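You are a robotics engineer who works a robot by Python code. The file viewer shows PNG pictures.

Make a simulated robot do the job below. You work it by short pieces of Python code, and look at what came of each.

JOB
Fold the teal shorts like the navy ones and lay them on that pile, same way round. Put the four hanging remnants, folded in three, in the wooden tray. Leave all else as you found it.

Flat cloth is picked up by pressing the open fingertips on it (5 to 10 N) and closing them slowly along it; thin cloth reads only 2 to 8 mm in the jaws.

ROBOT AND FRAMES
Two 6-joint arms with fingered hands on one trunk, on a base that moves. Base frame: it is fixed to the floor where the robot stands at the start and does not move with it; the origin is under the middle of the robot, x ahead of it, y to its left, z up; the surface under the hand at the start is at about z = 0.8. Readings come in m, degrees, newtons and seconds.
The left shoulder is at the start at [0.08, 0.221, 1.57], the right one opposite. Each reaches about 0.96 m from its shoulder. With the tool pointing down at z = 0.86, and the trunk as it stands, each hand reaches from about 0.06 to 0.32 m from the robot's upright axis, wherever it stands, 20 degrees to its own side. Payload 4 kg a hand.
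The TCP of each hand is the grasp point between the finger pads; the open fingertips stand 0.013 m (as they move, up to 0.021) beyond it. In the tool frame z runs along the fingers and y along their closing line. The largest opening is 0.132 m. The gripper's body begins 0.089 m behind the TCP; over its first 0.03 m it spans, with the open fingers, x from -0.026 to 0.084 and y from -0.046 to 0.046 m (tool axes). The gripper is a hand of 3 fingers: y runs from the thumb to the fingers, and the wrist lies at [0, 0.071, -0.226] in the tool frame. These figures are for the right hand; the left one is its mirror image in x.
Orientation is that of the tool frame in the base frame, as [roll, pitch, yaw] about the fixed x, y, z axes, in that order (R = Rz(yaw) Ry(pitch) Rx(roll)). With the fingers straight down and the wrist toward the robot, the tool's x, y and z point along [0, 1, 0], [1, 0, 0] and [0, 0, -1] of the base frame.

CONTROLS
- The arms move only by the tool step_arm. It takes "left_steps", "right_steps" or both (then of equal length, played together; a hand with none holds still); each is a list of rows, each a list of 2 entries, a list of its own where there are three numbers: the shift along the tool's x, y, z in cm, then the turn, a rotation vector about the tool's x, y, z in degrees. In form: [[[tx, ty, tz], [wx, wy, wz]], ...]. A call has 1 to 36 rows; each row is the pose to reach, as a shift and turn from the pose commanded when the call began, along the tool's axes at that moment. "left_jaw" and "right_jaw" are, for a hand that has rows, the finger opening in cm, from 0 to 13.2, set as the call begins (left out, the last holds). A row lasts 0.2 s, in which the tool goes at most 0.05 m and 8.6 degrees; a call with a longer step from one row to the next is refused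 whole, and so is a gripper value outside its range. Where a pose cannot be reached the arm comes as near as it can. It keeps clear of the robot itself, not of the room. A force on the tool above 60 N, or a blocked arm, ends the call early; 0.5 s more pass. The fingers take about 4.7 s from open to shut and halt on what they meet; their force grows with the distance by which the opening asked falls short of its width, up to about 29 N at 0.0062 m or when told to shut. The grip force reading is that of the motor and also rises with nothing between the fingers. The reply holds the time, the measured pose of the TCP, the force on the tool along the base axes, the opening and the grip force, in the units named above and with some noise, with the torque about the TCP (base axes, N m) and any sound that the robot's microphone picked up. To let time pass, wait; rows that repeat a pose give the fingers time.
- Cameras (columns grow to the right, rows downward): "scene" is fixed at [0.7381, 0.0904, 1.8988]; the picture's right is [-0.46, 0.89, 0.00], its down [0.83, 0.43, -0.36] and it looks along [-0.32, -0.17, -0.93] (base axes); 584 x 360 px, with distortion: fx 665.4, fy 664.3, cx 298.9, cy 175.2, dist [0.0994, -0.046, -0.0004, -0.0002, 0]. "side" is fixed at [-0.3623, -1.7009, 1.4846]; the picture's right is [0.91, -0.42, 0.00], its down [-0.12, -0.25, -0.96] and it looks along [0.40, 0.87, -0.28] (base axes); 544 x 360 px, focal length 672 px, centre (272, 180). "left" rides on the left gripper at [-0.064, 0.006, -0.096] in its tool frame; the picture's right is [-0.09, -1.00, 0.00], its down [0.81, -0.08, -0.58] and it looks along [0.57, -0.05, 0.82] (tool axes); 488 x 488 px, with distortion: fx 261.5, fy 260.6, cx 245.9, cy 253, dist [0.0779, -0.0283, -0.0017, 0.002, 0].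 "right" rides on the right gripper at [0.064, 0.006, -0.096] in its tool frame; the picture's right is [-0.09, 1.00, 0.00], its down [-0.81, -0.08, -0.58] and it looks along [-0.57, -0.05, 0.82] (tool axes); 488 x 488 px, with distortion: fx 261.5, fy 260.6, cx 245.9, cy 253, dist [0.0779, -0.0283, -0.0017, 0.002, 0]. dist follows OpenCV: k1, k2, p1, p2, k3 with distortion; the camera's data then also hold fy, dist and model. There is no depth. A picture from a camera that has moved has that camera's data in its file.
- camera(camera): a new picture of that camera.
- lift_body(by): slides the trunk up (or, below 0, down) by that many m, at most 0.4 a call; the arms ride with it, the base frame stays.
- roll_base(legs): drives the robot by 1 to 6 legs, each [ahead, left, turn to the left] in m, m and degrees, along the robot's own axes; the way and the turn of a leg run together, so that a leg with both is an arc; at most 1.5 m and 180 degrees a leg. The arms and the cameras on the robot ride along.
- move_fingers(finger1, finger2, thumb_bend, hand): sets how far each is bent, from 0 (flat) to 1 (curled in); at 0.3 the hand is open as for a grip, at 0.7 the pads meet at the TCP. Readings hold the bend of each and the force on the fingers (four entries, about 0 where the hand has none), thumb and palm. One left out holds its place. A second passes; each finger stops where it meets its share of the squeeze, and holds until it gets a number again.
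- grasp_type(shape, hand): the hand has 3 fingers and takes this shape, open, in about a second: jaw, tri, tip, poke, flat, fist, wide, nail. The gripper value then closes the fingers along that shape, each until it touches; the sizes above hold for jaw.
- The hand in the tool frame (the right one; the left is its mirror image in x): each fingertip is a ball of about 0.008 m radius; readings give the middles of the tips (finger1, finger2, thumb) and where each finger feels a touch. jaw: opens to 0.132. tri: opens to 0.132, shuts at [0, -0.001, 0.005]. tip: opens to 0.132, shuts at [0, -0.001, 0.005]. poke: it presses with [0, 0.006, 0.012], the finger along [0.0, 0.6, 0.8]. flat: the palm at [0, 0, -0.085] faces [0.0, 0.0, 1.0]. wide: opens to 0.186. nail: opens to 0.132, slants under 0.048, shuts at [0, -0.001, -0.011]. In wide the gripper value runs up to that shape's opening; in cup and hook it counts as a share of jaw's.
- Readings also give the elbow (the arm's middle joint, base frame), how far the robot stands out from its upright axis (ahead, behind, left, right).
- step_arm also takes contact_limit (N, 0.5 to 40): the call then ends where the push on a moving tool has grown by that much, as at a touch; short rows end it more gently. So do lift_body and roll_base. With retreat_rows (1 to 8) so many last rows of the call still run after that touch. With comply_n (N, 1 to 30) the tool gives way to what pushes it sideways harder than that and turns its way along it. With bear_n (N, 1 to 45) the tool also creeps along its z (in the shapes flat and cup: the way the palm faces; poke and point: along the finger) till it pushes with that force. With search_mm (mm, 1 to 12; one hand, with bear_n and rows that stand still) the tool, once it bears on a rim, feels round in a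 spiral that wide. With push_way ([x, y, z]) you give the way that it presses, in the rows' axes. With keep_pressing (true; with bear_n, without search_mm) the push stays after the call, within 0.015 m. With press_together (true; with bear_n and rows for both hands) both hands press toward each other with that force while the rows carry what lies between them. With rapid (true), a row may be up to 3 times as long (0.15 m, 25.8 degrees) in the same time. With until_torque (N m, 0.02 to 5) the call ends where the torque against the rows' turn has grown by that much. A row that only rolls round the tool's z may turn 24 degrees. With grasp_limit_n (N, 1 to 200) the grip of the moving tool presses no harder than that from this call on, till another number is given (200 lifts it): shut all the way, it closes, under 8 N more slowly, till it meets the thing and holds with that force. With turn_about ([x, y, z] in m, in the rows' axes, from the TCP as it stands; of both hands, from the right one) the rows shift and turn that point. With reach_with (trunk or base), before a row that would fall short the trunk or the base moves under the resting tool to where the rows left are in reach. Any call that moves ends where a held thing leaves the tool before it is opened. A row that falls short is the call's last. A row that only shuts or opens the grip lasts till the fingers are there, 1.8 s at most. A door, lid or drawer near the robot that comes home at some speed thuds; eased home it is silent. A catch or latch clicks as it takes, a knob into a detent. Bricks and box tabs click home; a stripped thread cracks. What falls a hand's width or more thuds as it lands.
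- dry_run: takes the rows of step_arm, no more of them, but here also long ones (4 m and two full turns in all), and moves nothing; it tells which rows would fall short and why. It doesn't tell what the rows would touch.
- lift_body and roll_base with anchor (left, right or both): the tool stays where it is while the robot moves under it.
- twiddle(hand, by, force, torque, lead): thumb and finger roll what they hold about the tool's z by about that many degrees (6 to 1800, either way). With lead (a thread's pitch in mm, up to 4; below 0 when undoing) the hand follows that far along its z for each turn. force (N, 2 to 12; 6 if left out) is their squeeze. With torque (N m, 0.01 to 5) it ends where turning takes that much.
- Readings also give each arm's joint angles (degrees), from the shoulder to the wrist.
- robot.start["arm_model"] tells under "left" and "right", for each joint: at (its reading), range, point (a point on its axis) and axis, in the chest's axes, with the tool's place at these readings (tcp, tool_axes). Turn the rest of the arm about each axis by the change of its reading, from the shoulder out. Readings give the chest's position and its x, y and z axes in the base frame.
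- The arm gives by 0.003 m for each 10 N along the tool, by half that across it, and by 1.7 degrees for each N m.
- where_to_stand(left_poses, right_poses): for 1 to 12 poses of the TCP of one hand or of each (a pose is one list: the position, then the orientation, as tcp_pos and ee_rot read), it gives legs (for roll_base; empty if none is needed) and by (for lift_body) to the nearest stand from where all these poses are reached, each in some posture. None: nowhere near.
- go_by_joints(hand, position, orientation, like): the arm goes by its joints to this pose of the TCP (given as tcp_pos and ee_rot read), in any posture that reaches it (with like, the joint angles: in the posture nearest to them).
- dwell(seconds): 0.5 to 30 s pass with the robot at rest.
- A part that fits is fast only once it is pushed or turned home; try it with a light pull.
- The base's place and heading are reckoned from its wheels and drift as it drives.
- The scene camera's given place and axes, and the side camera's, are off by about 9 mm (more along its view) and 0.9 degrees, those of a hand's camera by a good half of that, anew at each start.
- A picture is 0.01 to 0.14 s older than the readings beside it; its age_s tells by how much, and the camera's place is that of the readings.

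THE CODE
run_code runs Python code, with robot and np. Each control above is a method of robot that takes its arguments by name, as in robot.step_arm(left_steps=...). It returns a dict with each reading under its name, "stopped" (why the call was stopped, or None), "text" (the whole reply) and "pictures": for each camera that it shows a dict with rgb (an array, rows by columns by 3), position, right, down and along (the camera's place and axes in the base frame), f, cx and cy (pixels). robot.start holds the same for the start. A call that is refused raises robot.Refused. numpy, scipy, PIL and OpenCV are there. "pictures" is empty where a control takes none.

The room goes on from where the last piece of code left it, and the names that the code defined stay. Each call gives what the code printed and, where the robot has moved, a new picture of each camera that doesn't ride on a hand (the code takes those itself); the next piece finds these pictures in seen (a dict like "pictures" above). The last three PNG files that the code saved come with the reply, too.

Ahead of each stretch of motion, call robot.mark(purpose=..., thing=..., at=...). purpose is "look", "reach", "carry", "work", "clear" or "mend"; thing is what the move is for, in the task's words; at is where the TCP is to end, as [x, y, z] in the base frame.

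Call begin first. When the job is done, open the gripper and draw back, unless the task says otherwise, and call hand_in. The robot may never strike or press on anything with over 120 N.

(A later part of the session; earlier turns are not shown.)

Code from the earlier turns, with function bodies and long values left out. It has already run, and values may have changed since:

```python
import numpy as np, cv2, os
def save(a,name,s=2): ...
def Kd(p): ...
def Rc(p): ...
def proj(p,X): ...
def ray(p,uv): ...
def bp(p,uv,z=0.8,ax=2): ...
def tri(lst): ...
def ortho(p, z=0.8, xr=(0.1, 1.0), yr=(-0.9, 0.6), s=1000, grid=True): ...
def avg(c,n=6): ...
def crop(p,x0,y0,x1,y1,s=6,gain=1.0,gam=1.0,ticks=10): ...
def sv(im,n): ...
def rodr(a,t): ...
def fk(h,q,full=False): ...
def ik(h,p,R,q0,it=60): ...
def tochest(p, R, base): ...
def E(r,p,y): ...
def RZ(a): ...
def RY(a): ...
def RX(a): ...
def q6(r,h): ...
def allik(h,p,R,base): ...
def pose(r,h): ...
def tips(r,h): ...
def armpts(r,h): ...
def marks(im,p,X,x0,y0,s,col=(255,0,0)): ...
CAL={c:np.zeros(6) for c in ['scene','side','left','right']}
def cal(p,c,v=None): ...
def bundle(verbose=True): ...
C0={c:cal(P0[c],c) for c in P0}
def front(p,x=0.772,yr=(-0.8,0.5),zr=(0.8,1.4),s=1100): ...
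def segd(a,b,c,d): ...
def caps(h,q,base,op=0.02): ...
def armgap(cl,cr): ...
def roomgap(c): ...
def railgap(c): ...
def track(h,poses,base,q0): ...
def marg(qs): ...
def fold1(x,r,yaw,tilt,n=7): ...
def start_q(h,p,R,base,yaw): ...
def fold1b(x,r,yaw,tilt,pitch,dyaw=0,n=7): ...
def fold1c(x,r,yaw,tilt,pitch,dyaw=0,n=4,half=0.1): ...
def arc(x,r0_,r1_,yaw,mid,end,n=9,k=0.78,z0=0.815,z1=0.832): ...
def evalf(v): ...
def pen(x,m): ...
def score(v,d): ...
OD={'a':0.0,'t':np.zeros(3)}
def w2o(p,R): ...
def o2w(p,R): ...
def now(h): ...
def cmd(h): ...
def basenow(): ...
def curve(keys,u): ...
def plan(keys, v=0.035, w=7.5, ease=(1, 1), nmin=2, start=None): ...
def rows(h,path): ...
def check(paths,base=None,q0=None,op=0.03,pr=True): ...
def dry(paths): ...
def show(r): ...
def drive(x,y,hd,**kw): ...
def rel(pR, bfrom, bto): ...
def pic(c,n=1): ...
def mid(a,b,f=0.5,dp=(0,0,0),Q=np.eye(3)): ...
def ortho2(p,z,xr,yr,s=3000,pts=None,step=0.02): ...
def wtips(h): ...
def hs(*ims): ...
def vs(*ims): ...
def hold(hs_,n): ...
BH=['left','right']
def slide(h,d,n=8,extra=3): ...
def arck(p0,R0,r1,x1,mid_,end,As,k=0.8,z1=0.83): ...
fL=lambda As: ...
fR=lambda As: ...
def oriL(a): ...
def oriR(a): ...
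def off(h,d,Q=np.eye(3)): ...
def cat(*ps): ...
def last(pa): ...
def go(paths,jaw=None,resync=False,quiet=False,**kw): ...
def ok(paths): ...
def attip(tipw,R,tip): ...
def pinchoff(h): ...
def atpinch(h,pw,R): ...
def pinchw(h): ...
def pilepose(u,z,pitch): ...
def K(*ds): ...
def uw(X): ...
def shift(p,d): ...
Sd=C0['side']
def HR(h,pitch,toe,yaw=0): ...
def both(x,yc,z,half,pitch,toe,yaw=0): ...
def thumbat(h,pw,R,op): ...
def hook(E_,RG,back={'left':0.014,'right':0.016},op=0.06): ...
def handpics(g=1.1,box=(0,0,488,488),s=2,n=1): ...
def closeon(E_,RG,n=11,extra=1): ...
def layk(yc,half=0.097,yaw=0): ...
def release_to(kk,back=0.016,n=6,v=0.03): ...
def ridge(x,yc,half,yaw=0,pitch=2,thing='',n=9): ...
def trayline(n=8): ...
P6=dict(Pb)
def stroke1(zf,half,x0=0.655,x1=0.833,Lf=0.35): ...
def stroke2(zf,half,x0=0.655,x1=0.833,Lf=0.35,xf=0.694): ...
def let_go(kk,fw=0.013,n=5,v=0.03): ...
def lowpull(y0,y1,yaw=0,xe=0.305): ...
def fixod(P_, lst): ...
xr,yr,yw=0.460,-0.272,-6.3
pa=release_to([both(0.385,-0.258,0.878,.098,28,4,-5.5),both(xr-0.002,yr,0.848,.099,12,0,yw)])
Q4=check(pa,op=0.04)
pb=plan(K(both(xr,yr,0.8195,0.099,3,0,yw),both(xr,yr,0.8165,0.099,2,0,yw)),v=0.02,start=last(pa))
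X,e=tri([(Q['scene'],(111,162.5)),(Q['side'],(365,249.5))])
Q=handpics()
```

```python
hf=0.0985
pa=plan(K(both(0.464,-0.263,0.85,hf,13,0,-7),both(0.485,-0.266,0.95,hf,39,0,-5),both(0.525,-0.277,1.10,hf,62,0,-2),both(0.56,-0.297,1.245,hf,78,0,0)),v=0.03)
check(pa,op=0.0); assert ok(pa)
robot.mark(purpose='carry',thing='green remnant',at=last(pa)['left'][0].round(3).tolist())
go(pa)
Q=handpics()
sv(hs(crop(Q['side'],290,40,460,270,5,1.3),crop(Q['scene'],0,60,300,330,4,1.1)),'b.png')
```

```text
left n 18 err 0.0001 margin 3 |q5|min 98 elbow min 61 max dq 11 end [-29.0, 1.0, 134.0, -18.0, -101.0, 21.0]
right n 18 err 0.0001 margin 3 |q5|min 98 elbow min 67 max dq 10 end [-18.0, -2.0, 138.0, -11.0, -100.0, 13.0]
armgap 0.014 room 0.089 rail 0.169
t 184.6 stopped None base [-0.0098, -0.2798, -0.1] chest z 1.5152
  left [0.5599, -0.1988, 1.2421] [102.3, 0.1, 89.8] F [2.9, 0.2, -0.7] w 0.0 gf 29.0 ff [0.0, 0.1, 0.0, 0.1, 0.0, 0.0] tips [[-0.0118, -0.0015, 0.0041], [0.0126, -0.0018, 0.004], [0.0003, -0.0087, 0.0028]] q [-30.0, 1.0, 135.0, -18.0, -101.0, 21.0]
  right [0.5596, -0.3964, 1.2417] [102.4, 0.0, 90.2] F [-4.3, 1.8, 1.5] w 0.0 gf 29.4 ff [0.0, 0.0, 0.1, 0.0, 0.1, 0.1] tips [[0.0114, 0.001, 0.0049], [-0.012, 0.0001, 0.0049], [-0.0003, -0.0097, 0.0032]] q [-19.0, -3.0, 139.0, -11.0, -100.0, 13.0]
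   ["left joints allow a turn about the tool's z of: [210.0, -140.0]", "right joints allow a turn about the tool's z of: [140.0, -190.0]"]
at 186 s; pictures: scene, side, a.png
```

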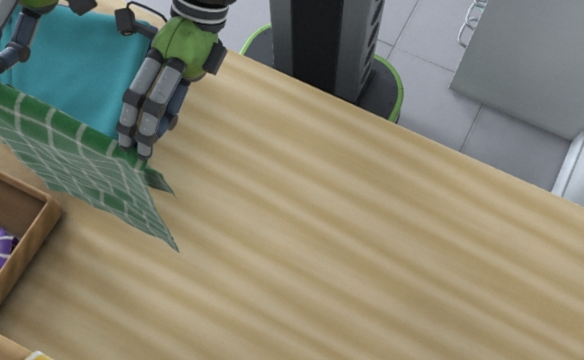

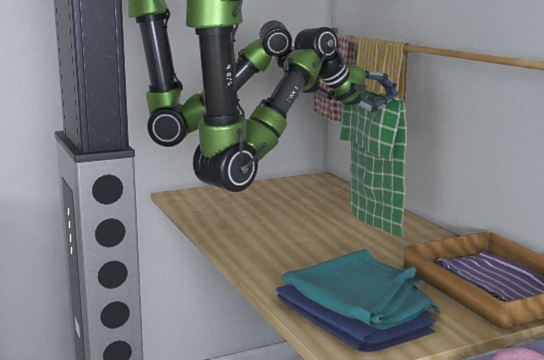

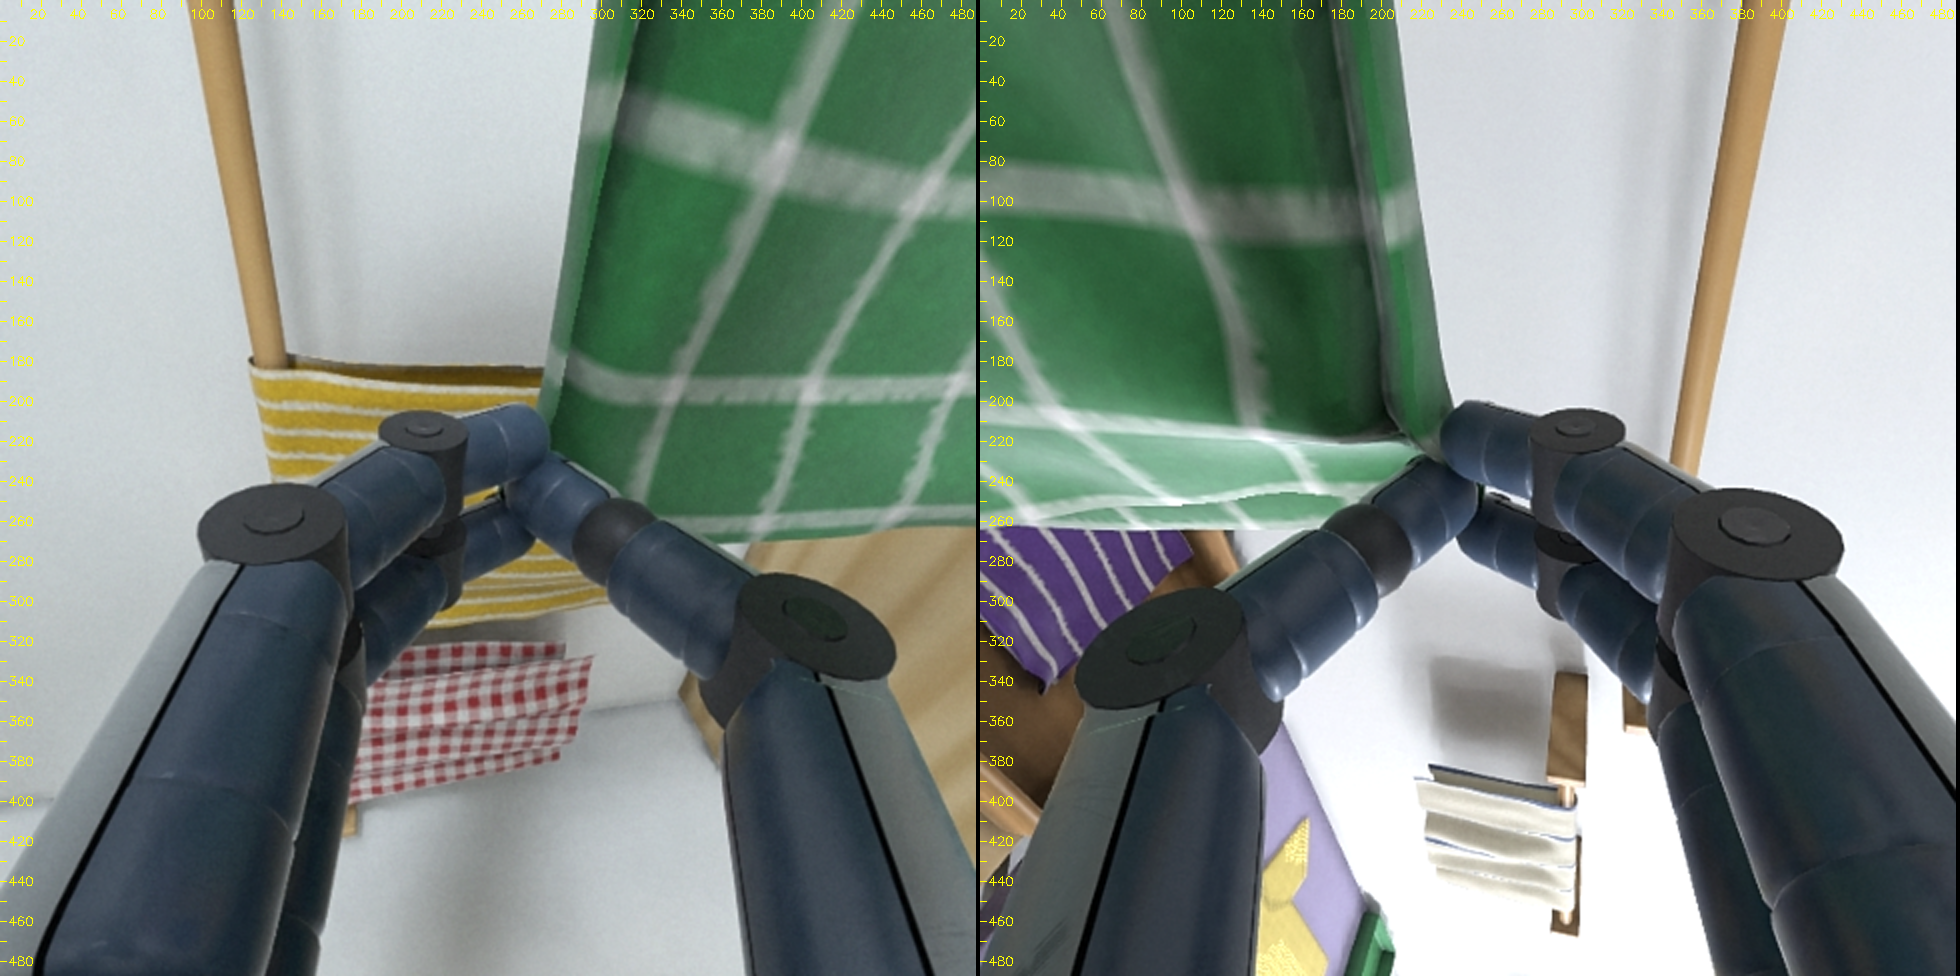

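```python
Q={c:pic(c,1) for c in CAL}
sv(crop(Q['side'],320,80,430,250,6,1.3),'a.png')
sv(crop(Q['scene'],0,70,220,270,5,1.1),'b.png')
```

```text
at 186 s; pictures: a.png, b.png
```

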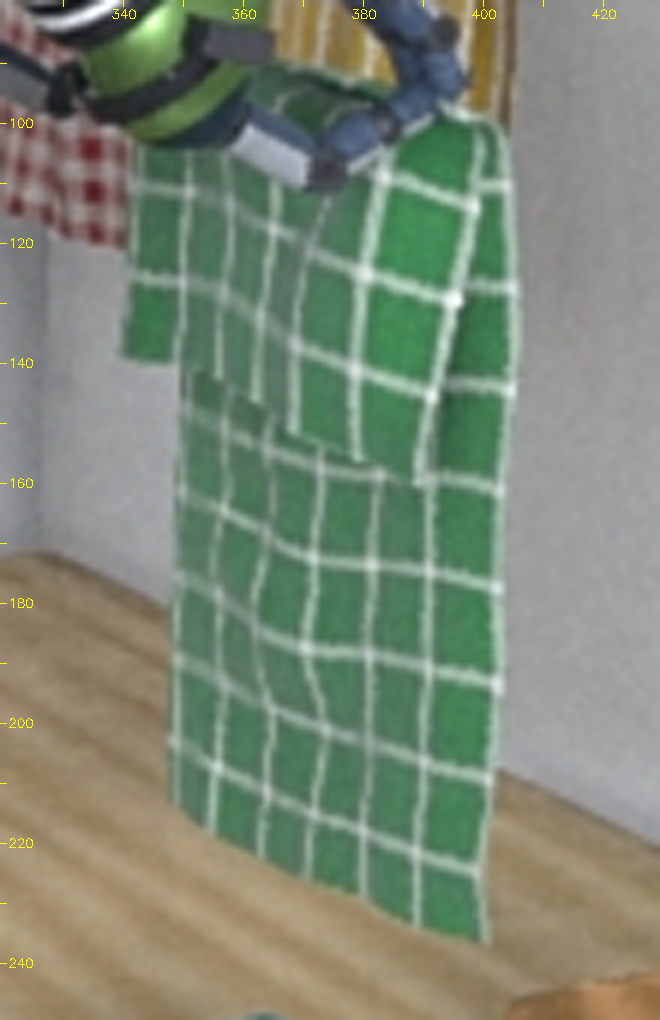

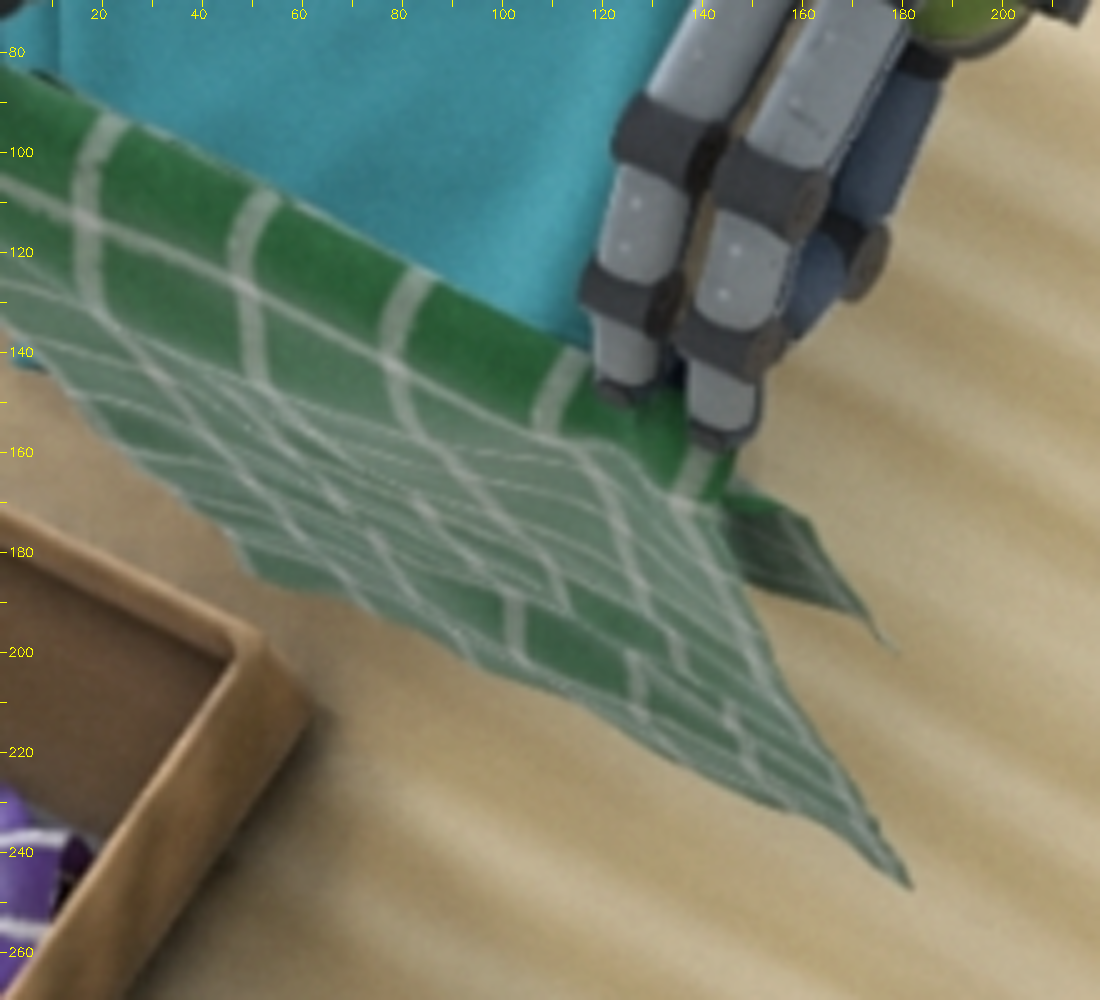

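```python
print('B left',tri([(Q['scene'],(182,247)),(Q['side'],(348,213.5))]))
print('B right',tri([(Q['scene'],(50,184)),(Q['side'],(401,237))]))
print('A left',tri([(Q['scene'],(179,200)),(Q['side'],(339.5,139))]))
print('A right',bp(Q['side'],[(389,160.5)],-0.425,1),bp(Q['side'],[(389,160.5)],1.082,2))
print(now('left')[0],now('right')[0],basenow())
print(proj(Q['scene'],wtips('left')))
```

```text
B left (array([ 0.58224144, -0.2016143 ,  0.87439203]), [0.0006, 0.0006])
B right (array([ 0.58874687, -0.43891132,  0.88668004]), [0.0006, 0.0006])
A left (array([ 0.56197926, -0.17760859,  1.08295536]), [0.0005, 0.0005])
A right [[ 0.55160963 -0.425       1.08247888]] [[ 0.55269697 -0.4234781   1.082     ]]
[ 0.55987858 -0.19880028  1.2421    ] [ 0.55957858 -0.39640028  1.2417    ] (np.float64(0.001178581717296484), np.float64(-0.2644002763533617), -0.1, 1.5152)
[[125.91449293 141.26022215]
 [145.6008523  150.80151008]
 [138.44477498 146.36944457]]
at 186 s; pictures: none, as the robot has not moved
```

```python
robot.mark(purpose='carry',thing='green remnant',at=[0.644,-0.475,1.243])
drive(0.085,-0.54,0)
```

```text
t 188.5 stopped None base [0.0812, -0.5561, -0.2] chest z 1.5152
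  left [0.6441, -0.472, 1.2422] [102.3, 0.2, 89.8] F [3.0, -0.3, -0.5] w 0.0 gf 28.8 ff [0.1, 0.1, 0.0, 0.0, 0.1, 0.0] tips [[-0.0118, -0.0015, 0.0041], [0.0126, -0.0018, 0.004], [0.0003, -0.0087, 0.0028]] q [-30.0, 1.0, 135.0, -18.0, -101.0, 21.0]
  right [0.6437, -0.6697, 1.2426] [102.3, 0.1, 90.1] F [-5.0, 1.7, 1.9] w 0.0 gf 29.4 ff [0.0, 0.0, 0.1, 0.1, 0.0, 0.1] tips [[0.0114, 0.001, 0.0049], [-0.012, 0.0001, 0.0049], [-0.0003, -0.0097, 0.0032]] q [-19.0, -3.0, 139.0, -11.0, -100.0, 13.0]
at 189 s; pictures: scene, side
```

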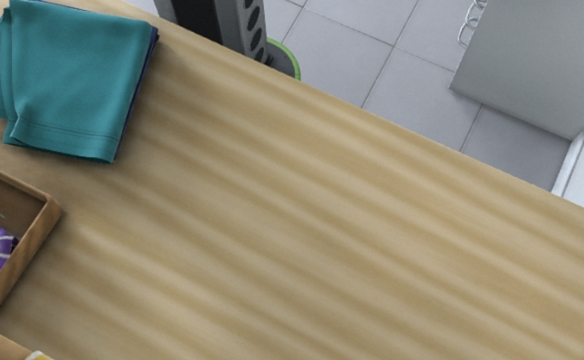

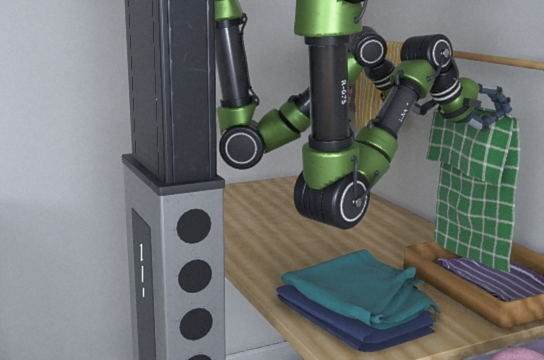

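```python
Q={c:pic(c,1) for c in CAL}
im=crop(Q['side'],380,90,544,320,5,1.3); marks(im,Q['side'],np.vstack([wtips('left'),wtips('right')]),380,90,5)
sv(im,'a.png')
sv(crop(Q['scene'],0,120,160,300,6,1.1),'b.png')
im=crop(Q['left'],0,0,488,488,2,1.1); marks(im,Q['left'],trayline(),0,0,2)
im2=crop(Q['right'],0,0,488,488,2,1.1); marks(im2,Q['right'],trayline(),0,0,2)
sv(hs(im,im2),'c.png')
print(now('left')[0],now('right')[0],basenow())
```

```text
[ 0.64407858 -0.47200028  1.2422    ] [ 0.64367858 -0.66970028  1.2426    ] (np.float64(0.09217858171729648), np.float64(-0.5407002763533618), -0.2, 1.5152)
at 190 s; pictures: a.png, b.png, c.png
```

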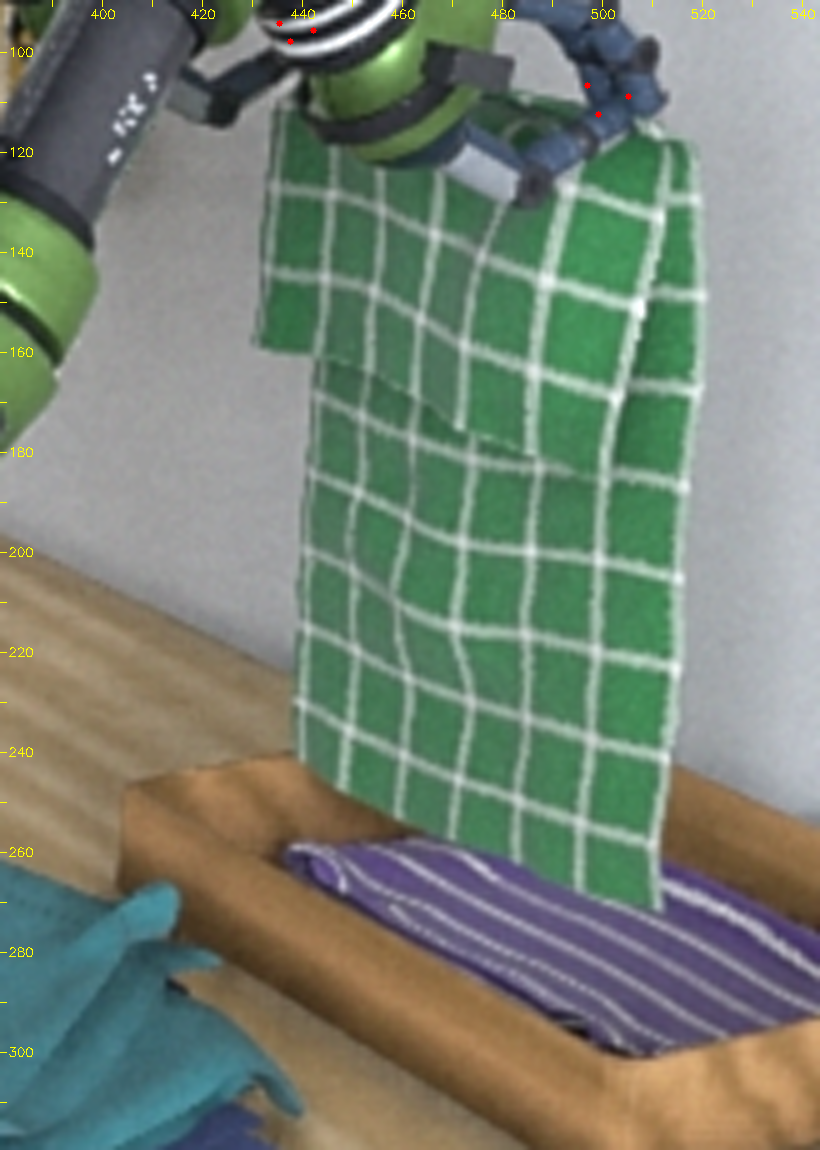

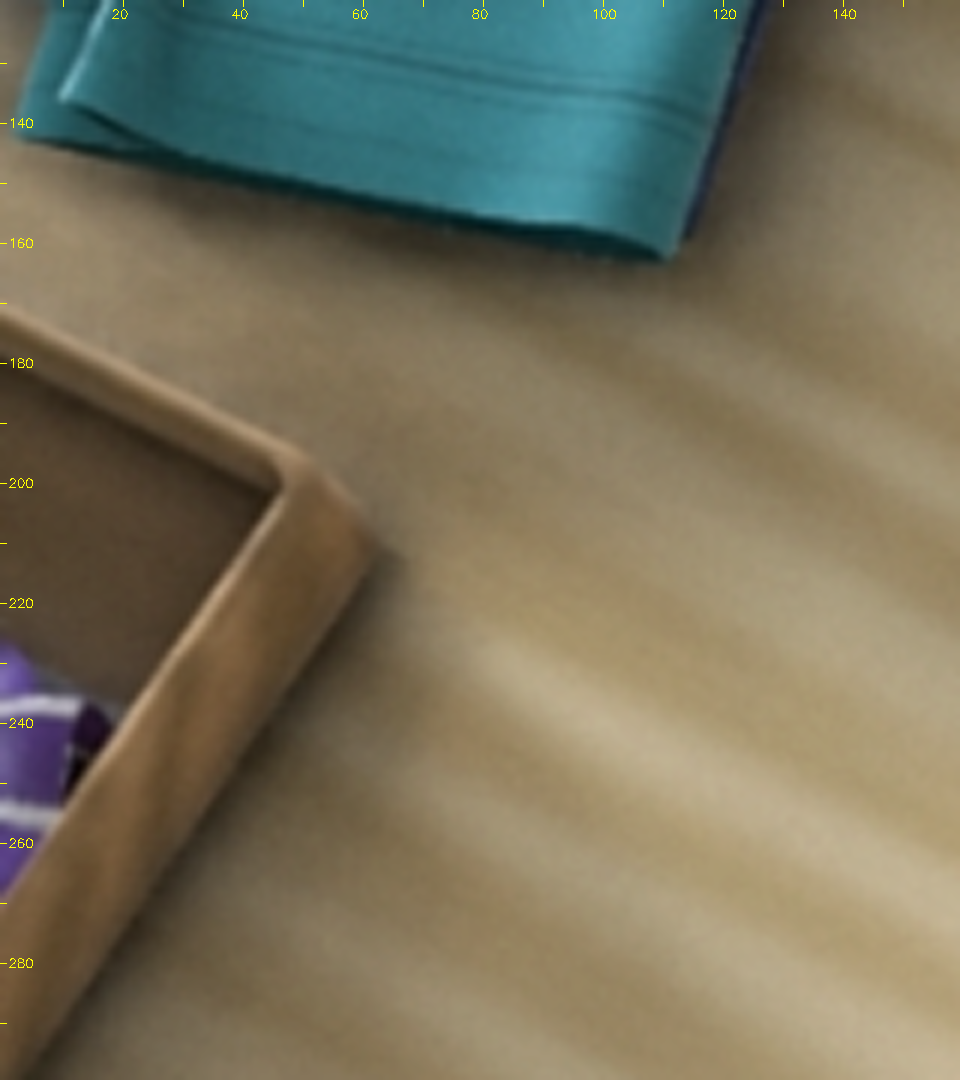

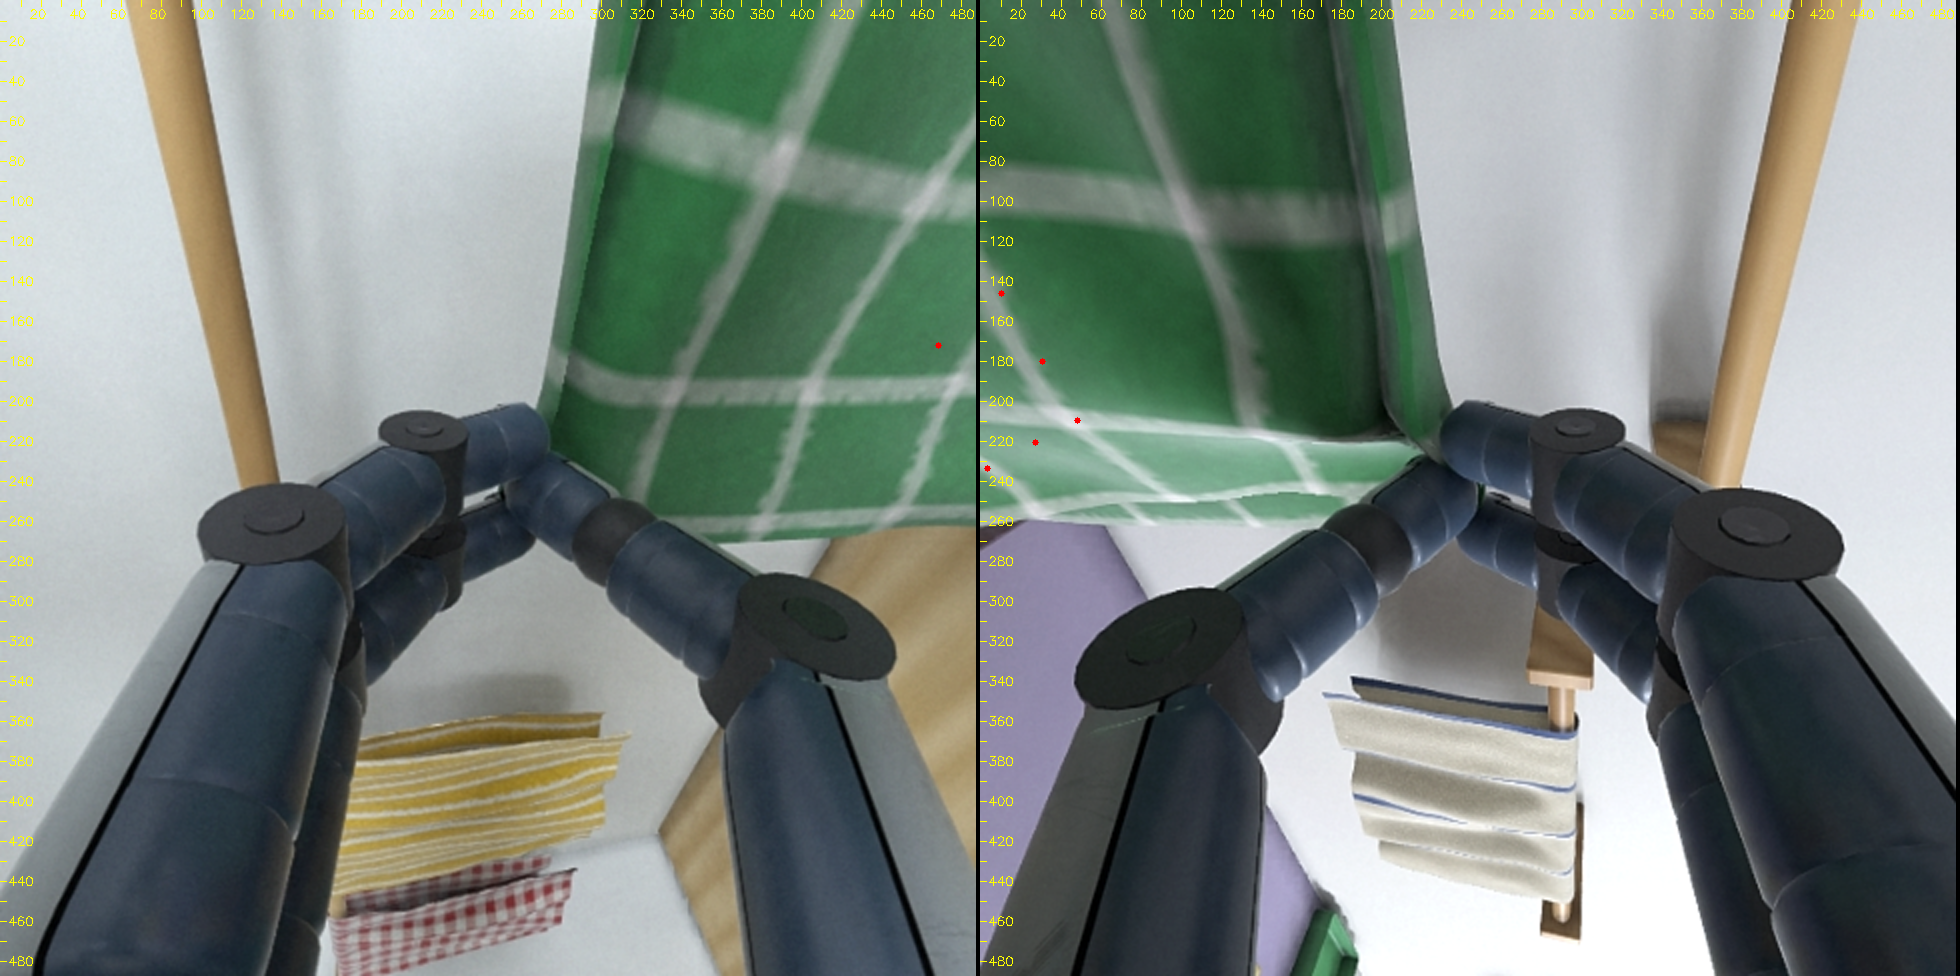

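```python
print(bp(Q['side'],[(439,242)],0.8744).round(3),bp(Q['side'],[(512,271.5)],0.8867).round(3),bp(Q['side'],[(430.5,159)],1.083).round(3))
d=np.array([0.0842,-0.2733,0])
for X in [(0.5822,-0.2016,0.8744),(0.5887,-0.4389,0.8867),(0.562,-0.1776,1.083)]: print(np.array(X)+d,proj(Q['side'],np.array(X)+d).round(1))
print('yellow',proj(Q['left'],[(0.767,-0.136,1.061)]).round(1),tri([(Q['left'],(315,367)),(Sd,(393,137))]))
print('rail L',bp(Q['left'],[(80,0),(128,230)],1.319).round(3),'rail R',bp(Q['right'],[(421,0),(371,240)],1.319).round(3))
print('rail L P6',)
print('purple',bp(Q['side'],[(437,260),(482,251),(508,300.5)],0.818).round(3),bp(Q['scene'],[(0,225),(17,238)],0.815).round(3))
sv(hs(marks(crop(Q['side'],470,85,530,135,14,1.5),Q['side'],wtips('right'),470,85,14)),'a.png')
```

```text
[[ 0.674 -0.481  0.874]] [[ 0.685 -0.712  0.887]] [[ 0.649 -0.457  1.083]]
[ 0.6664 -0.4749  0.8744] [[435.  241.7]]
[ 0.6729 -0.7122  0.8867] [[507.7 272.4]]
[ 0.6462 -0.4509  1.083 ] [[428.  158.6]]
yellow [[317.8 368.5]] (array([ 0.77850401, -0.12081588,  1.05671377]), [0.0001, 0.0001])
rail L [[ 0.77  -0.558  1.319]
 [ 0.774 -0.41   1.319]] rail R [[ 0.785 -0.593  1.319]
 [ 0.773 -0.747  1.319]]
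rail L P6
purple [[ 0.686 -0.465  0.818]
 [ 0.83  -0.466  0.818]
 [ 0.683 -0.712  0.818]] [[ 0.675 -0.507  0.815]
 [ 0.681 -0.469  0.815]]
at 190 s; pictures: a.png
```

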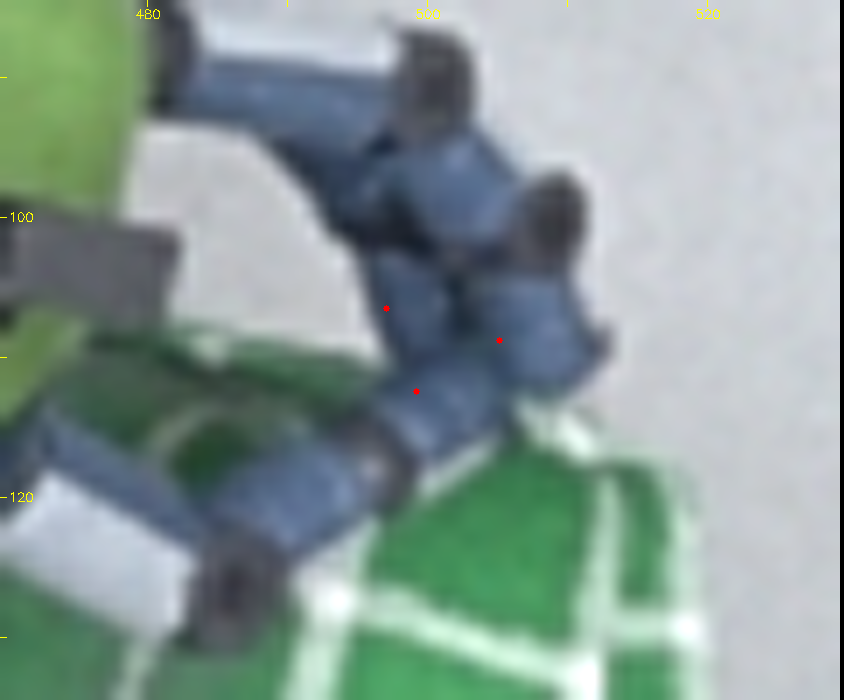

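```python
OD['t']=OD['t']+np.array([0.006,-0.004,0]); print(cmd('left')[0],cmd('right')[0])
hf=0.0987
pa=plan(K(both(0.647,-0.573,1.205,hf,74,0),both(0.655,-0.573,1.175,hf,70,0),both(0.735,-0.578,1.092,hf,61,0),both(0.833,-0.583,1.004,hf,54,0)),v=0.022)
check(pa,op=0.0); assert ok(pa)
robot.mark(purpose='work',thing='green remnant',at=last(pa)['left'][0].round(3).tolist())
go(pa)
Q=handpics()
sv(hs(crop(Q['side'],400,170,544,320,7,1.3),crop(Q['scene'],0,170,90,320,7,1.2)),'b.png')
sv(hs(*[ortho2(Q[h],0.82,(0.62,0.92),(-0.78,-0.42),1700) for h in ['left','right','side']]),'c.png')
```

```text
[ 0.65007858 -0.47600028  1.2422    ] [ 0.64967858 -0.67370028  1.2426    ]
left n 17 err 0.0001 margin 12 |q5|min 83 elbow min 71 max dq 6 end [-17.0, 25.0, 71.0, -4.0, -83.0, 17.0]
right n 17 err 0.0001 margin 8 |q5|min 84 elbow min 76 max dq 6 end [-9.0, 22.0, 76.0, -2.0, -84.0, 9.0]
armgap 0.015 room 0.092 rail -0.031
t 195.2 stopped None base [0.0832, -0.5575, -0.2] chest z 1.5152
  left [0.8336, -0.4871, 1.0042] [126.0, -0.1, 90.3] F [3.3, 0.0, 0.5] w 0.0 gf 29.0 ff [0.0, 0.0, 0.0, 0.1, 0.0, 0.0] tips [[-0.0121, 0.0005, 0.0037], [0.0126, -0.0007, 0.0046], [0.0003, -0.0087, 0.0028]] q [-17.0, 25.0, 72.0, -4.0, -84.0, 18.0]
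  right [0.8327, -0.684, 1.0039] [125.9, 0.1, 89.8] F [-3.6, 0.7, 1.6] w 0.0 gf 29.1 ff [0.0, 0.1, 0.0, 0.1, 0.0, 0.0] tips [[0.0114, 0.001, 0.0049], [-0.012, 0.0001, 0.0049], [-0.0003, -0.0097, 0.0032]] q [-10.0, 22.0, 77.0, -2.0, -85.0, 10.0]
   ["left joints allow a turn about the tool's z of: [200.0, -140.0]", "right joints allow a turn about the tool's z of: [150.0, -180.0]"]
at 195 s; pictures: scene, side, a.png, b.png, c.png
```

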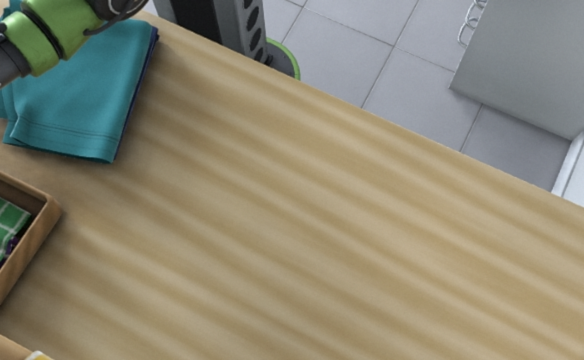

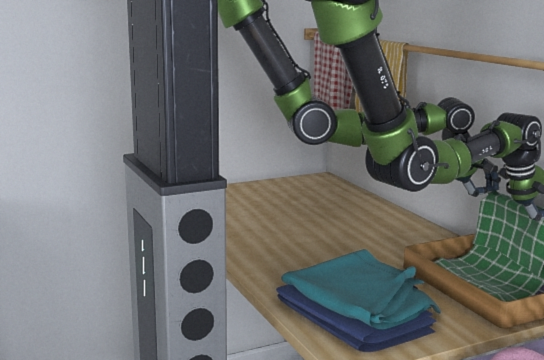

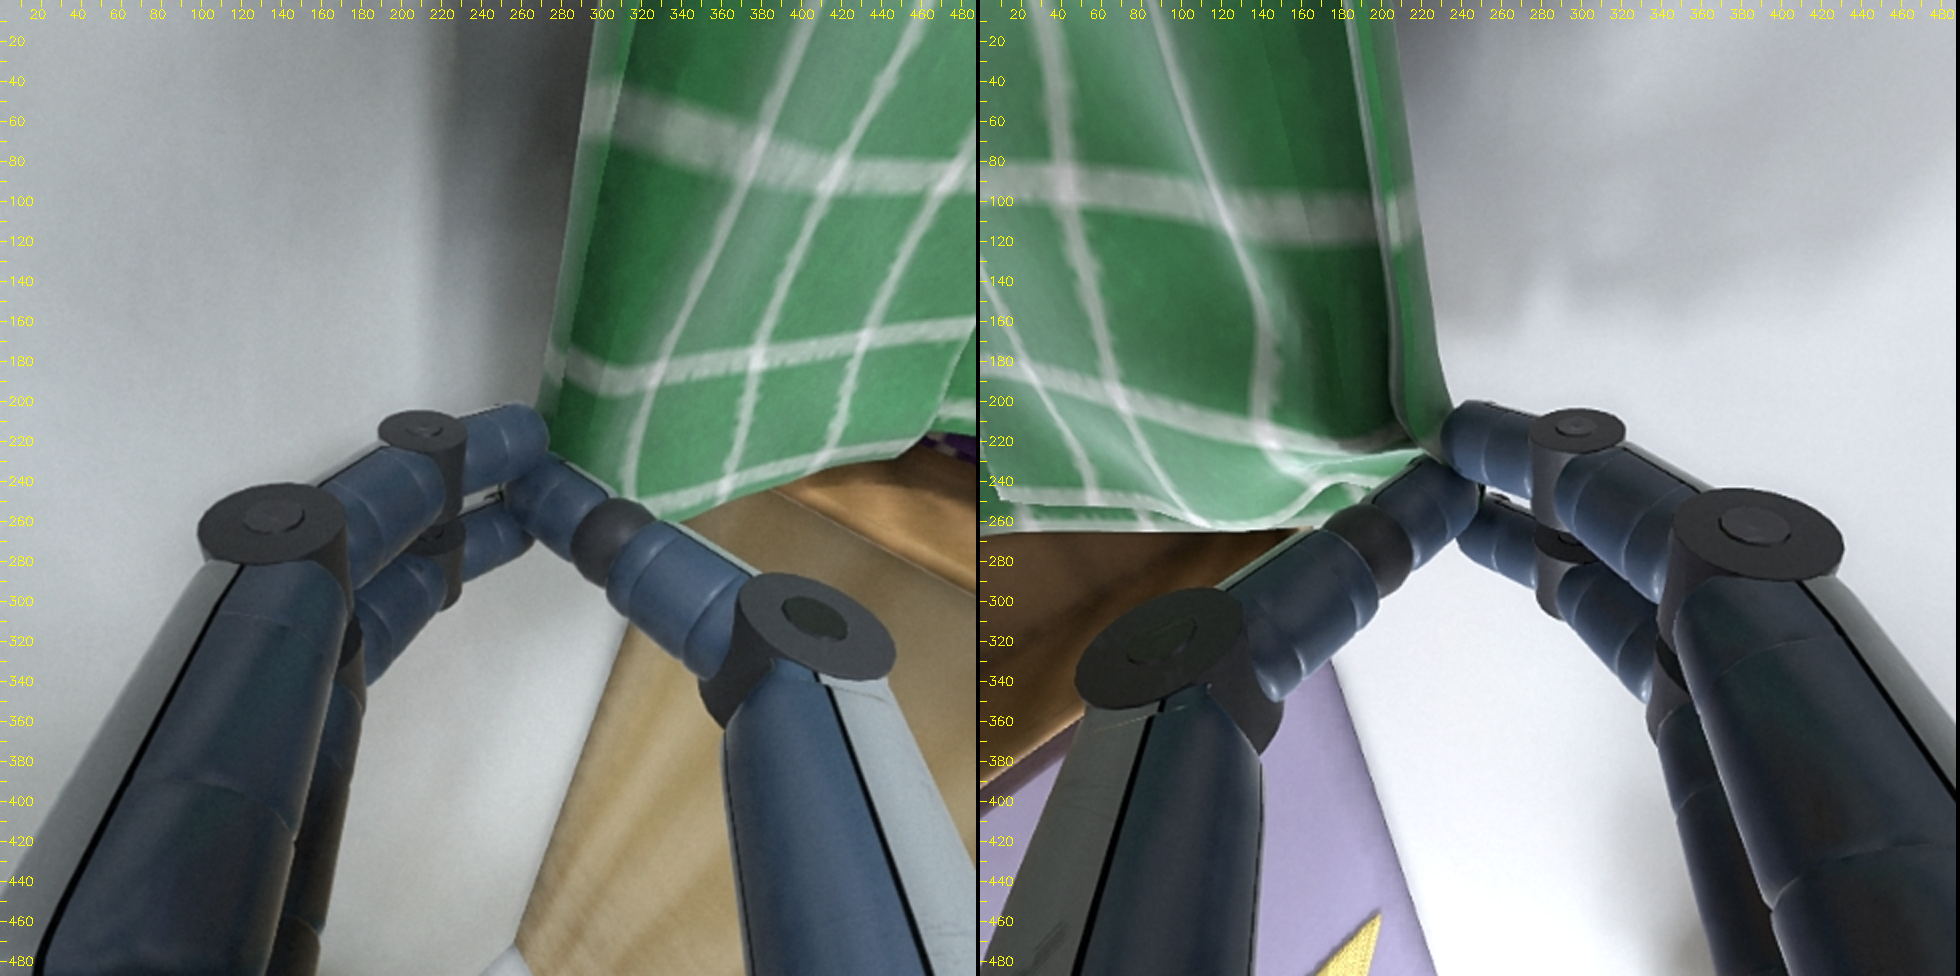

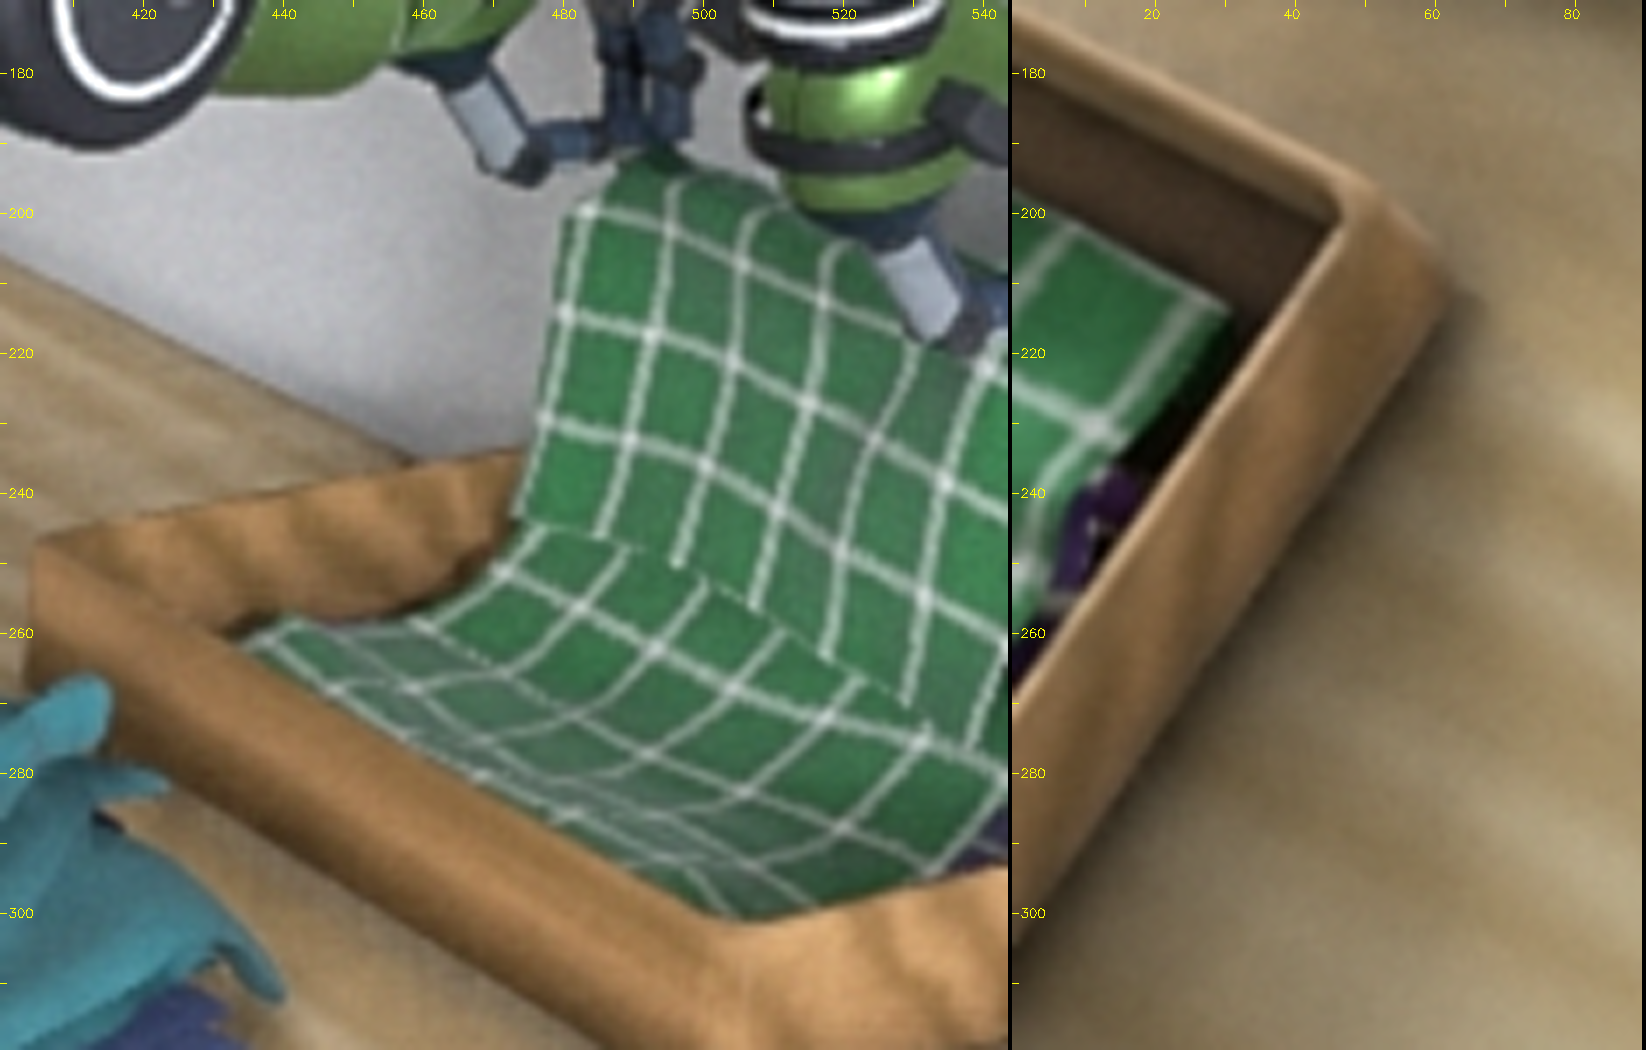

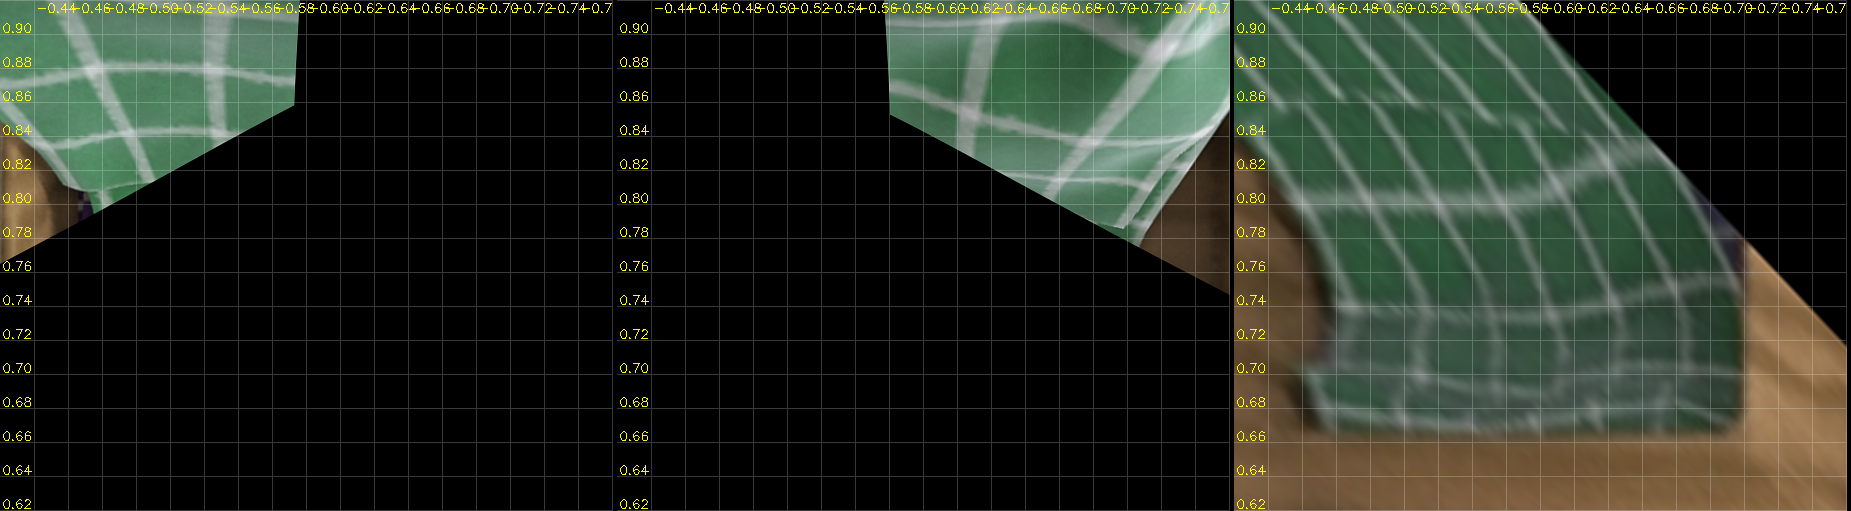

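```python
print('Bend',bp(Q['scene'],[(31,213.5),(0,197),(12,231),(1,252)],0.812).round(3).tolist())
print('left edge',bp(Q['side'],[(434,262),(442,258),(458,258.5),(470,251),(475,245)],-0.472,1).round(3).tolist())
print('A left',tri([(Q['left'],(447,228)),(Q['side'],(472.5,243.5))]))
print('A right',[bp(Q['right'],[(12,249)],z).round(3).tolist() for z in (0.84,0.85)], bp(Q['side'],[(538,276.5),(529,270),(517,263.5),(507,256.5)],0.847).round(3).tolist())
print('right edge',bp(Q['side'],[(532,294),(543,283)],-0.712,1).round(3).tolist())
print(proj(Q['side'],wtips('left')).round(1))
def thumbgap(paths,xw=0.61,zw=0.86):
    pts=np.array([[0,-0.048,-0.059],[0,-0.044,-0.045],[0,-0.033,-0.023],[0,-0.022,-0.008],[0,-0.037,-0.084]])
    g=1
    for p,R in paths['left']+paths['right']:
        W=p+pts@R.T
        g=min(g,np.min(np.hypot(np.maximum(W[:,0]-xw,0),np.maximum(W[:,2]-zw,0))))
    return g
kk=K(both(0.818,-0.587,0.975,hf,51,0),both(0.79,-0.589,0.945,hf,46,0),both(0.725,-0.589,0.885,hf,33,0,1),both(0.663,-0.589,0.849,hf,14,0,2))
pa=plan(kk,v=0.02); check(pa,op=0.0); print(ok(pa),thumbgap(pa))
```

```text
Bend [[0.636, -0.475, 0.812], [0.634, -0.538, 0.812], [0.675, -0.485, 0.812], [0.712, -0.479, 0.812]]
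left edge [[0.67, -0.472, 0.818], [0.695, -0.472, 0.825], [0.747, -0.472, 0.814], [0.785, -0.472, 0.828], [0.799, -0.472, 0.842]]
A left (array([ 0.8047844 , -0.46237915,  0.84077744]), [0.0038, 0.0038])
A right [[[0.785, -0.71, 0.84]], [[0.784, -0.706, 0.85]]] [[0.788, -0.693, 0.847], [0.797, -0.657, 0.847], [0.8, -0.616, 0.847], [0.809, -0.574, 0.847]]
right edge [[0.754, -0.712, 0.819], [0.784, -0.712, 0.84]]
[[499.8 186.3]
 [492.7 184.3]
 [494.1 187.9]]
left n 14 err 0.0002 margin 12 |q5|min 83 elbow min 53 max dq 3 end [-18.0, 25.0, 53.0, 9.0, -103.0, 21.0]
right n 14 err 0.0002 margin 9 |q5|min 84 elbow min 57 max dq 3 end [-9.0, 22.0, 57.0, 3.0, -106.0, 7.0]
armgap 0.015 room 0.093 rail -0.030
True 0.012448931773835974
at 195 s; pictures: scene, side
```

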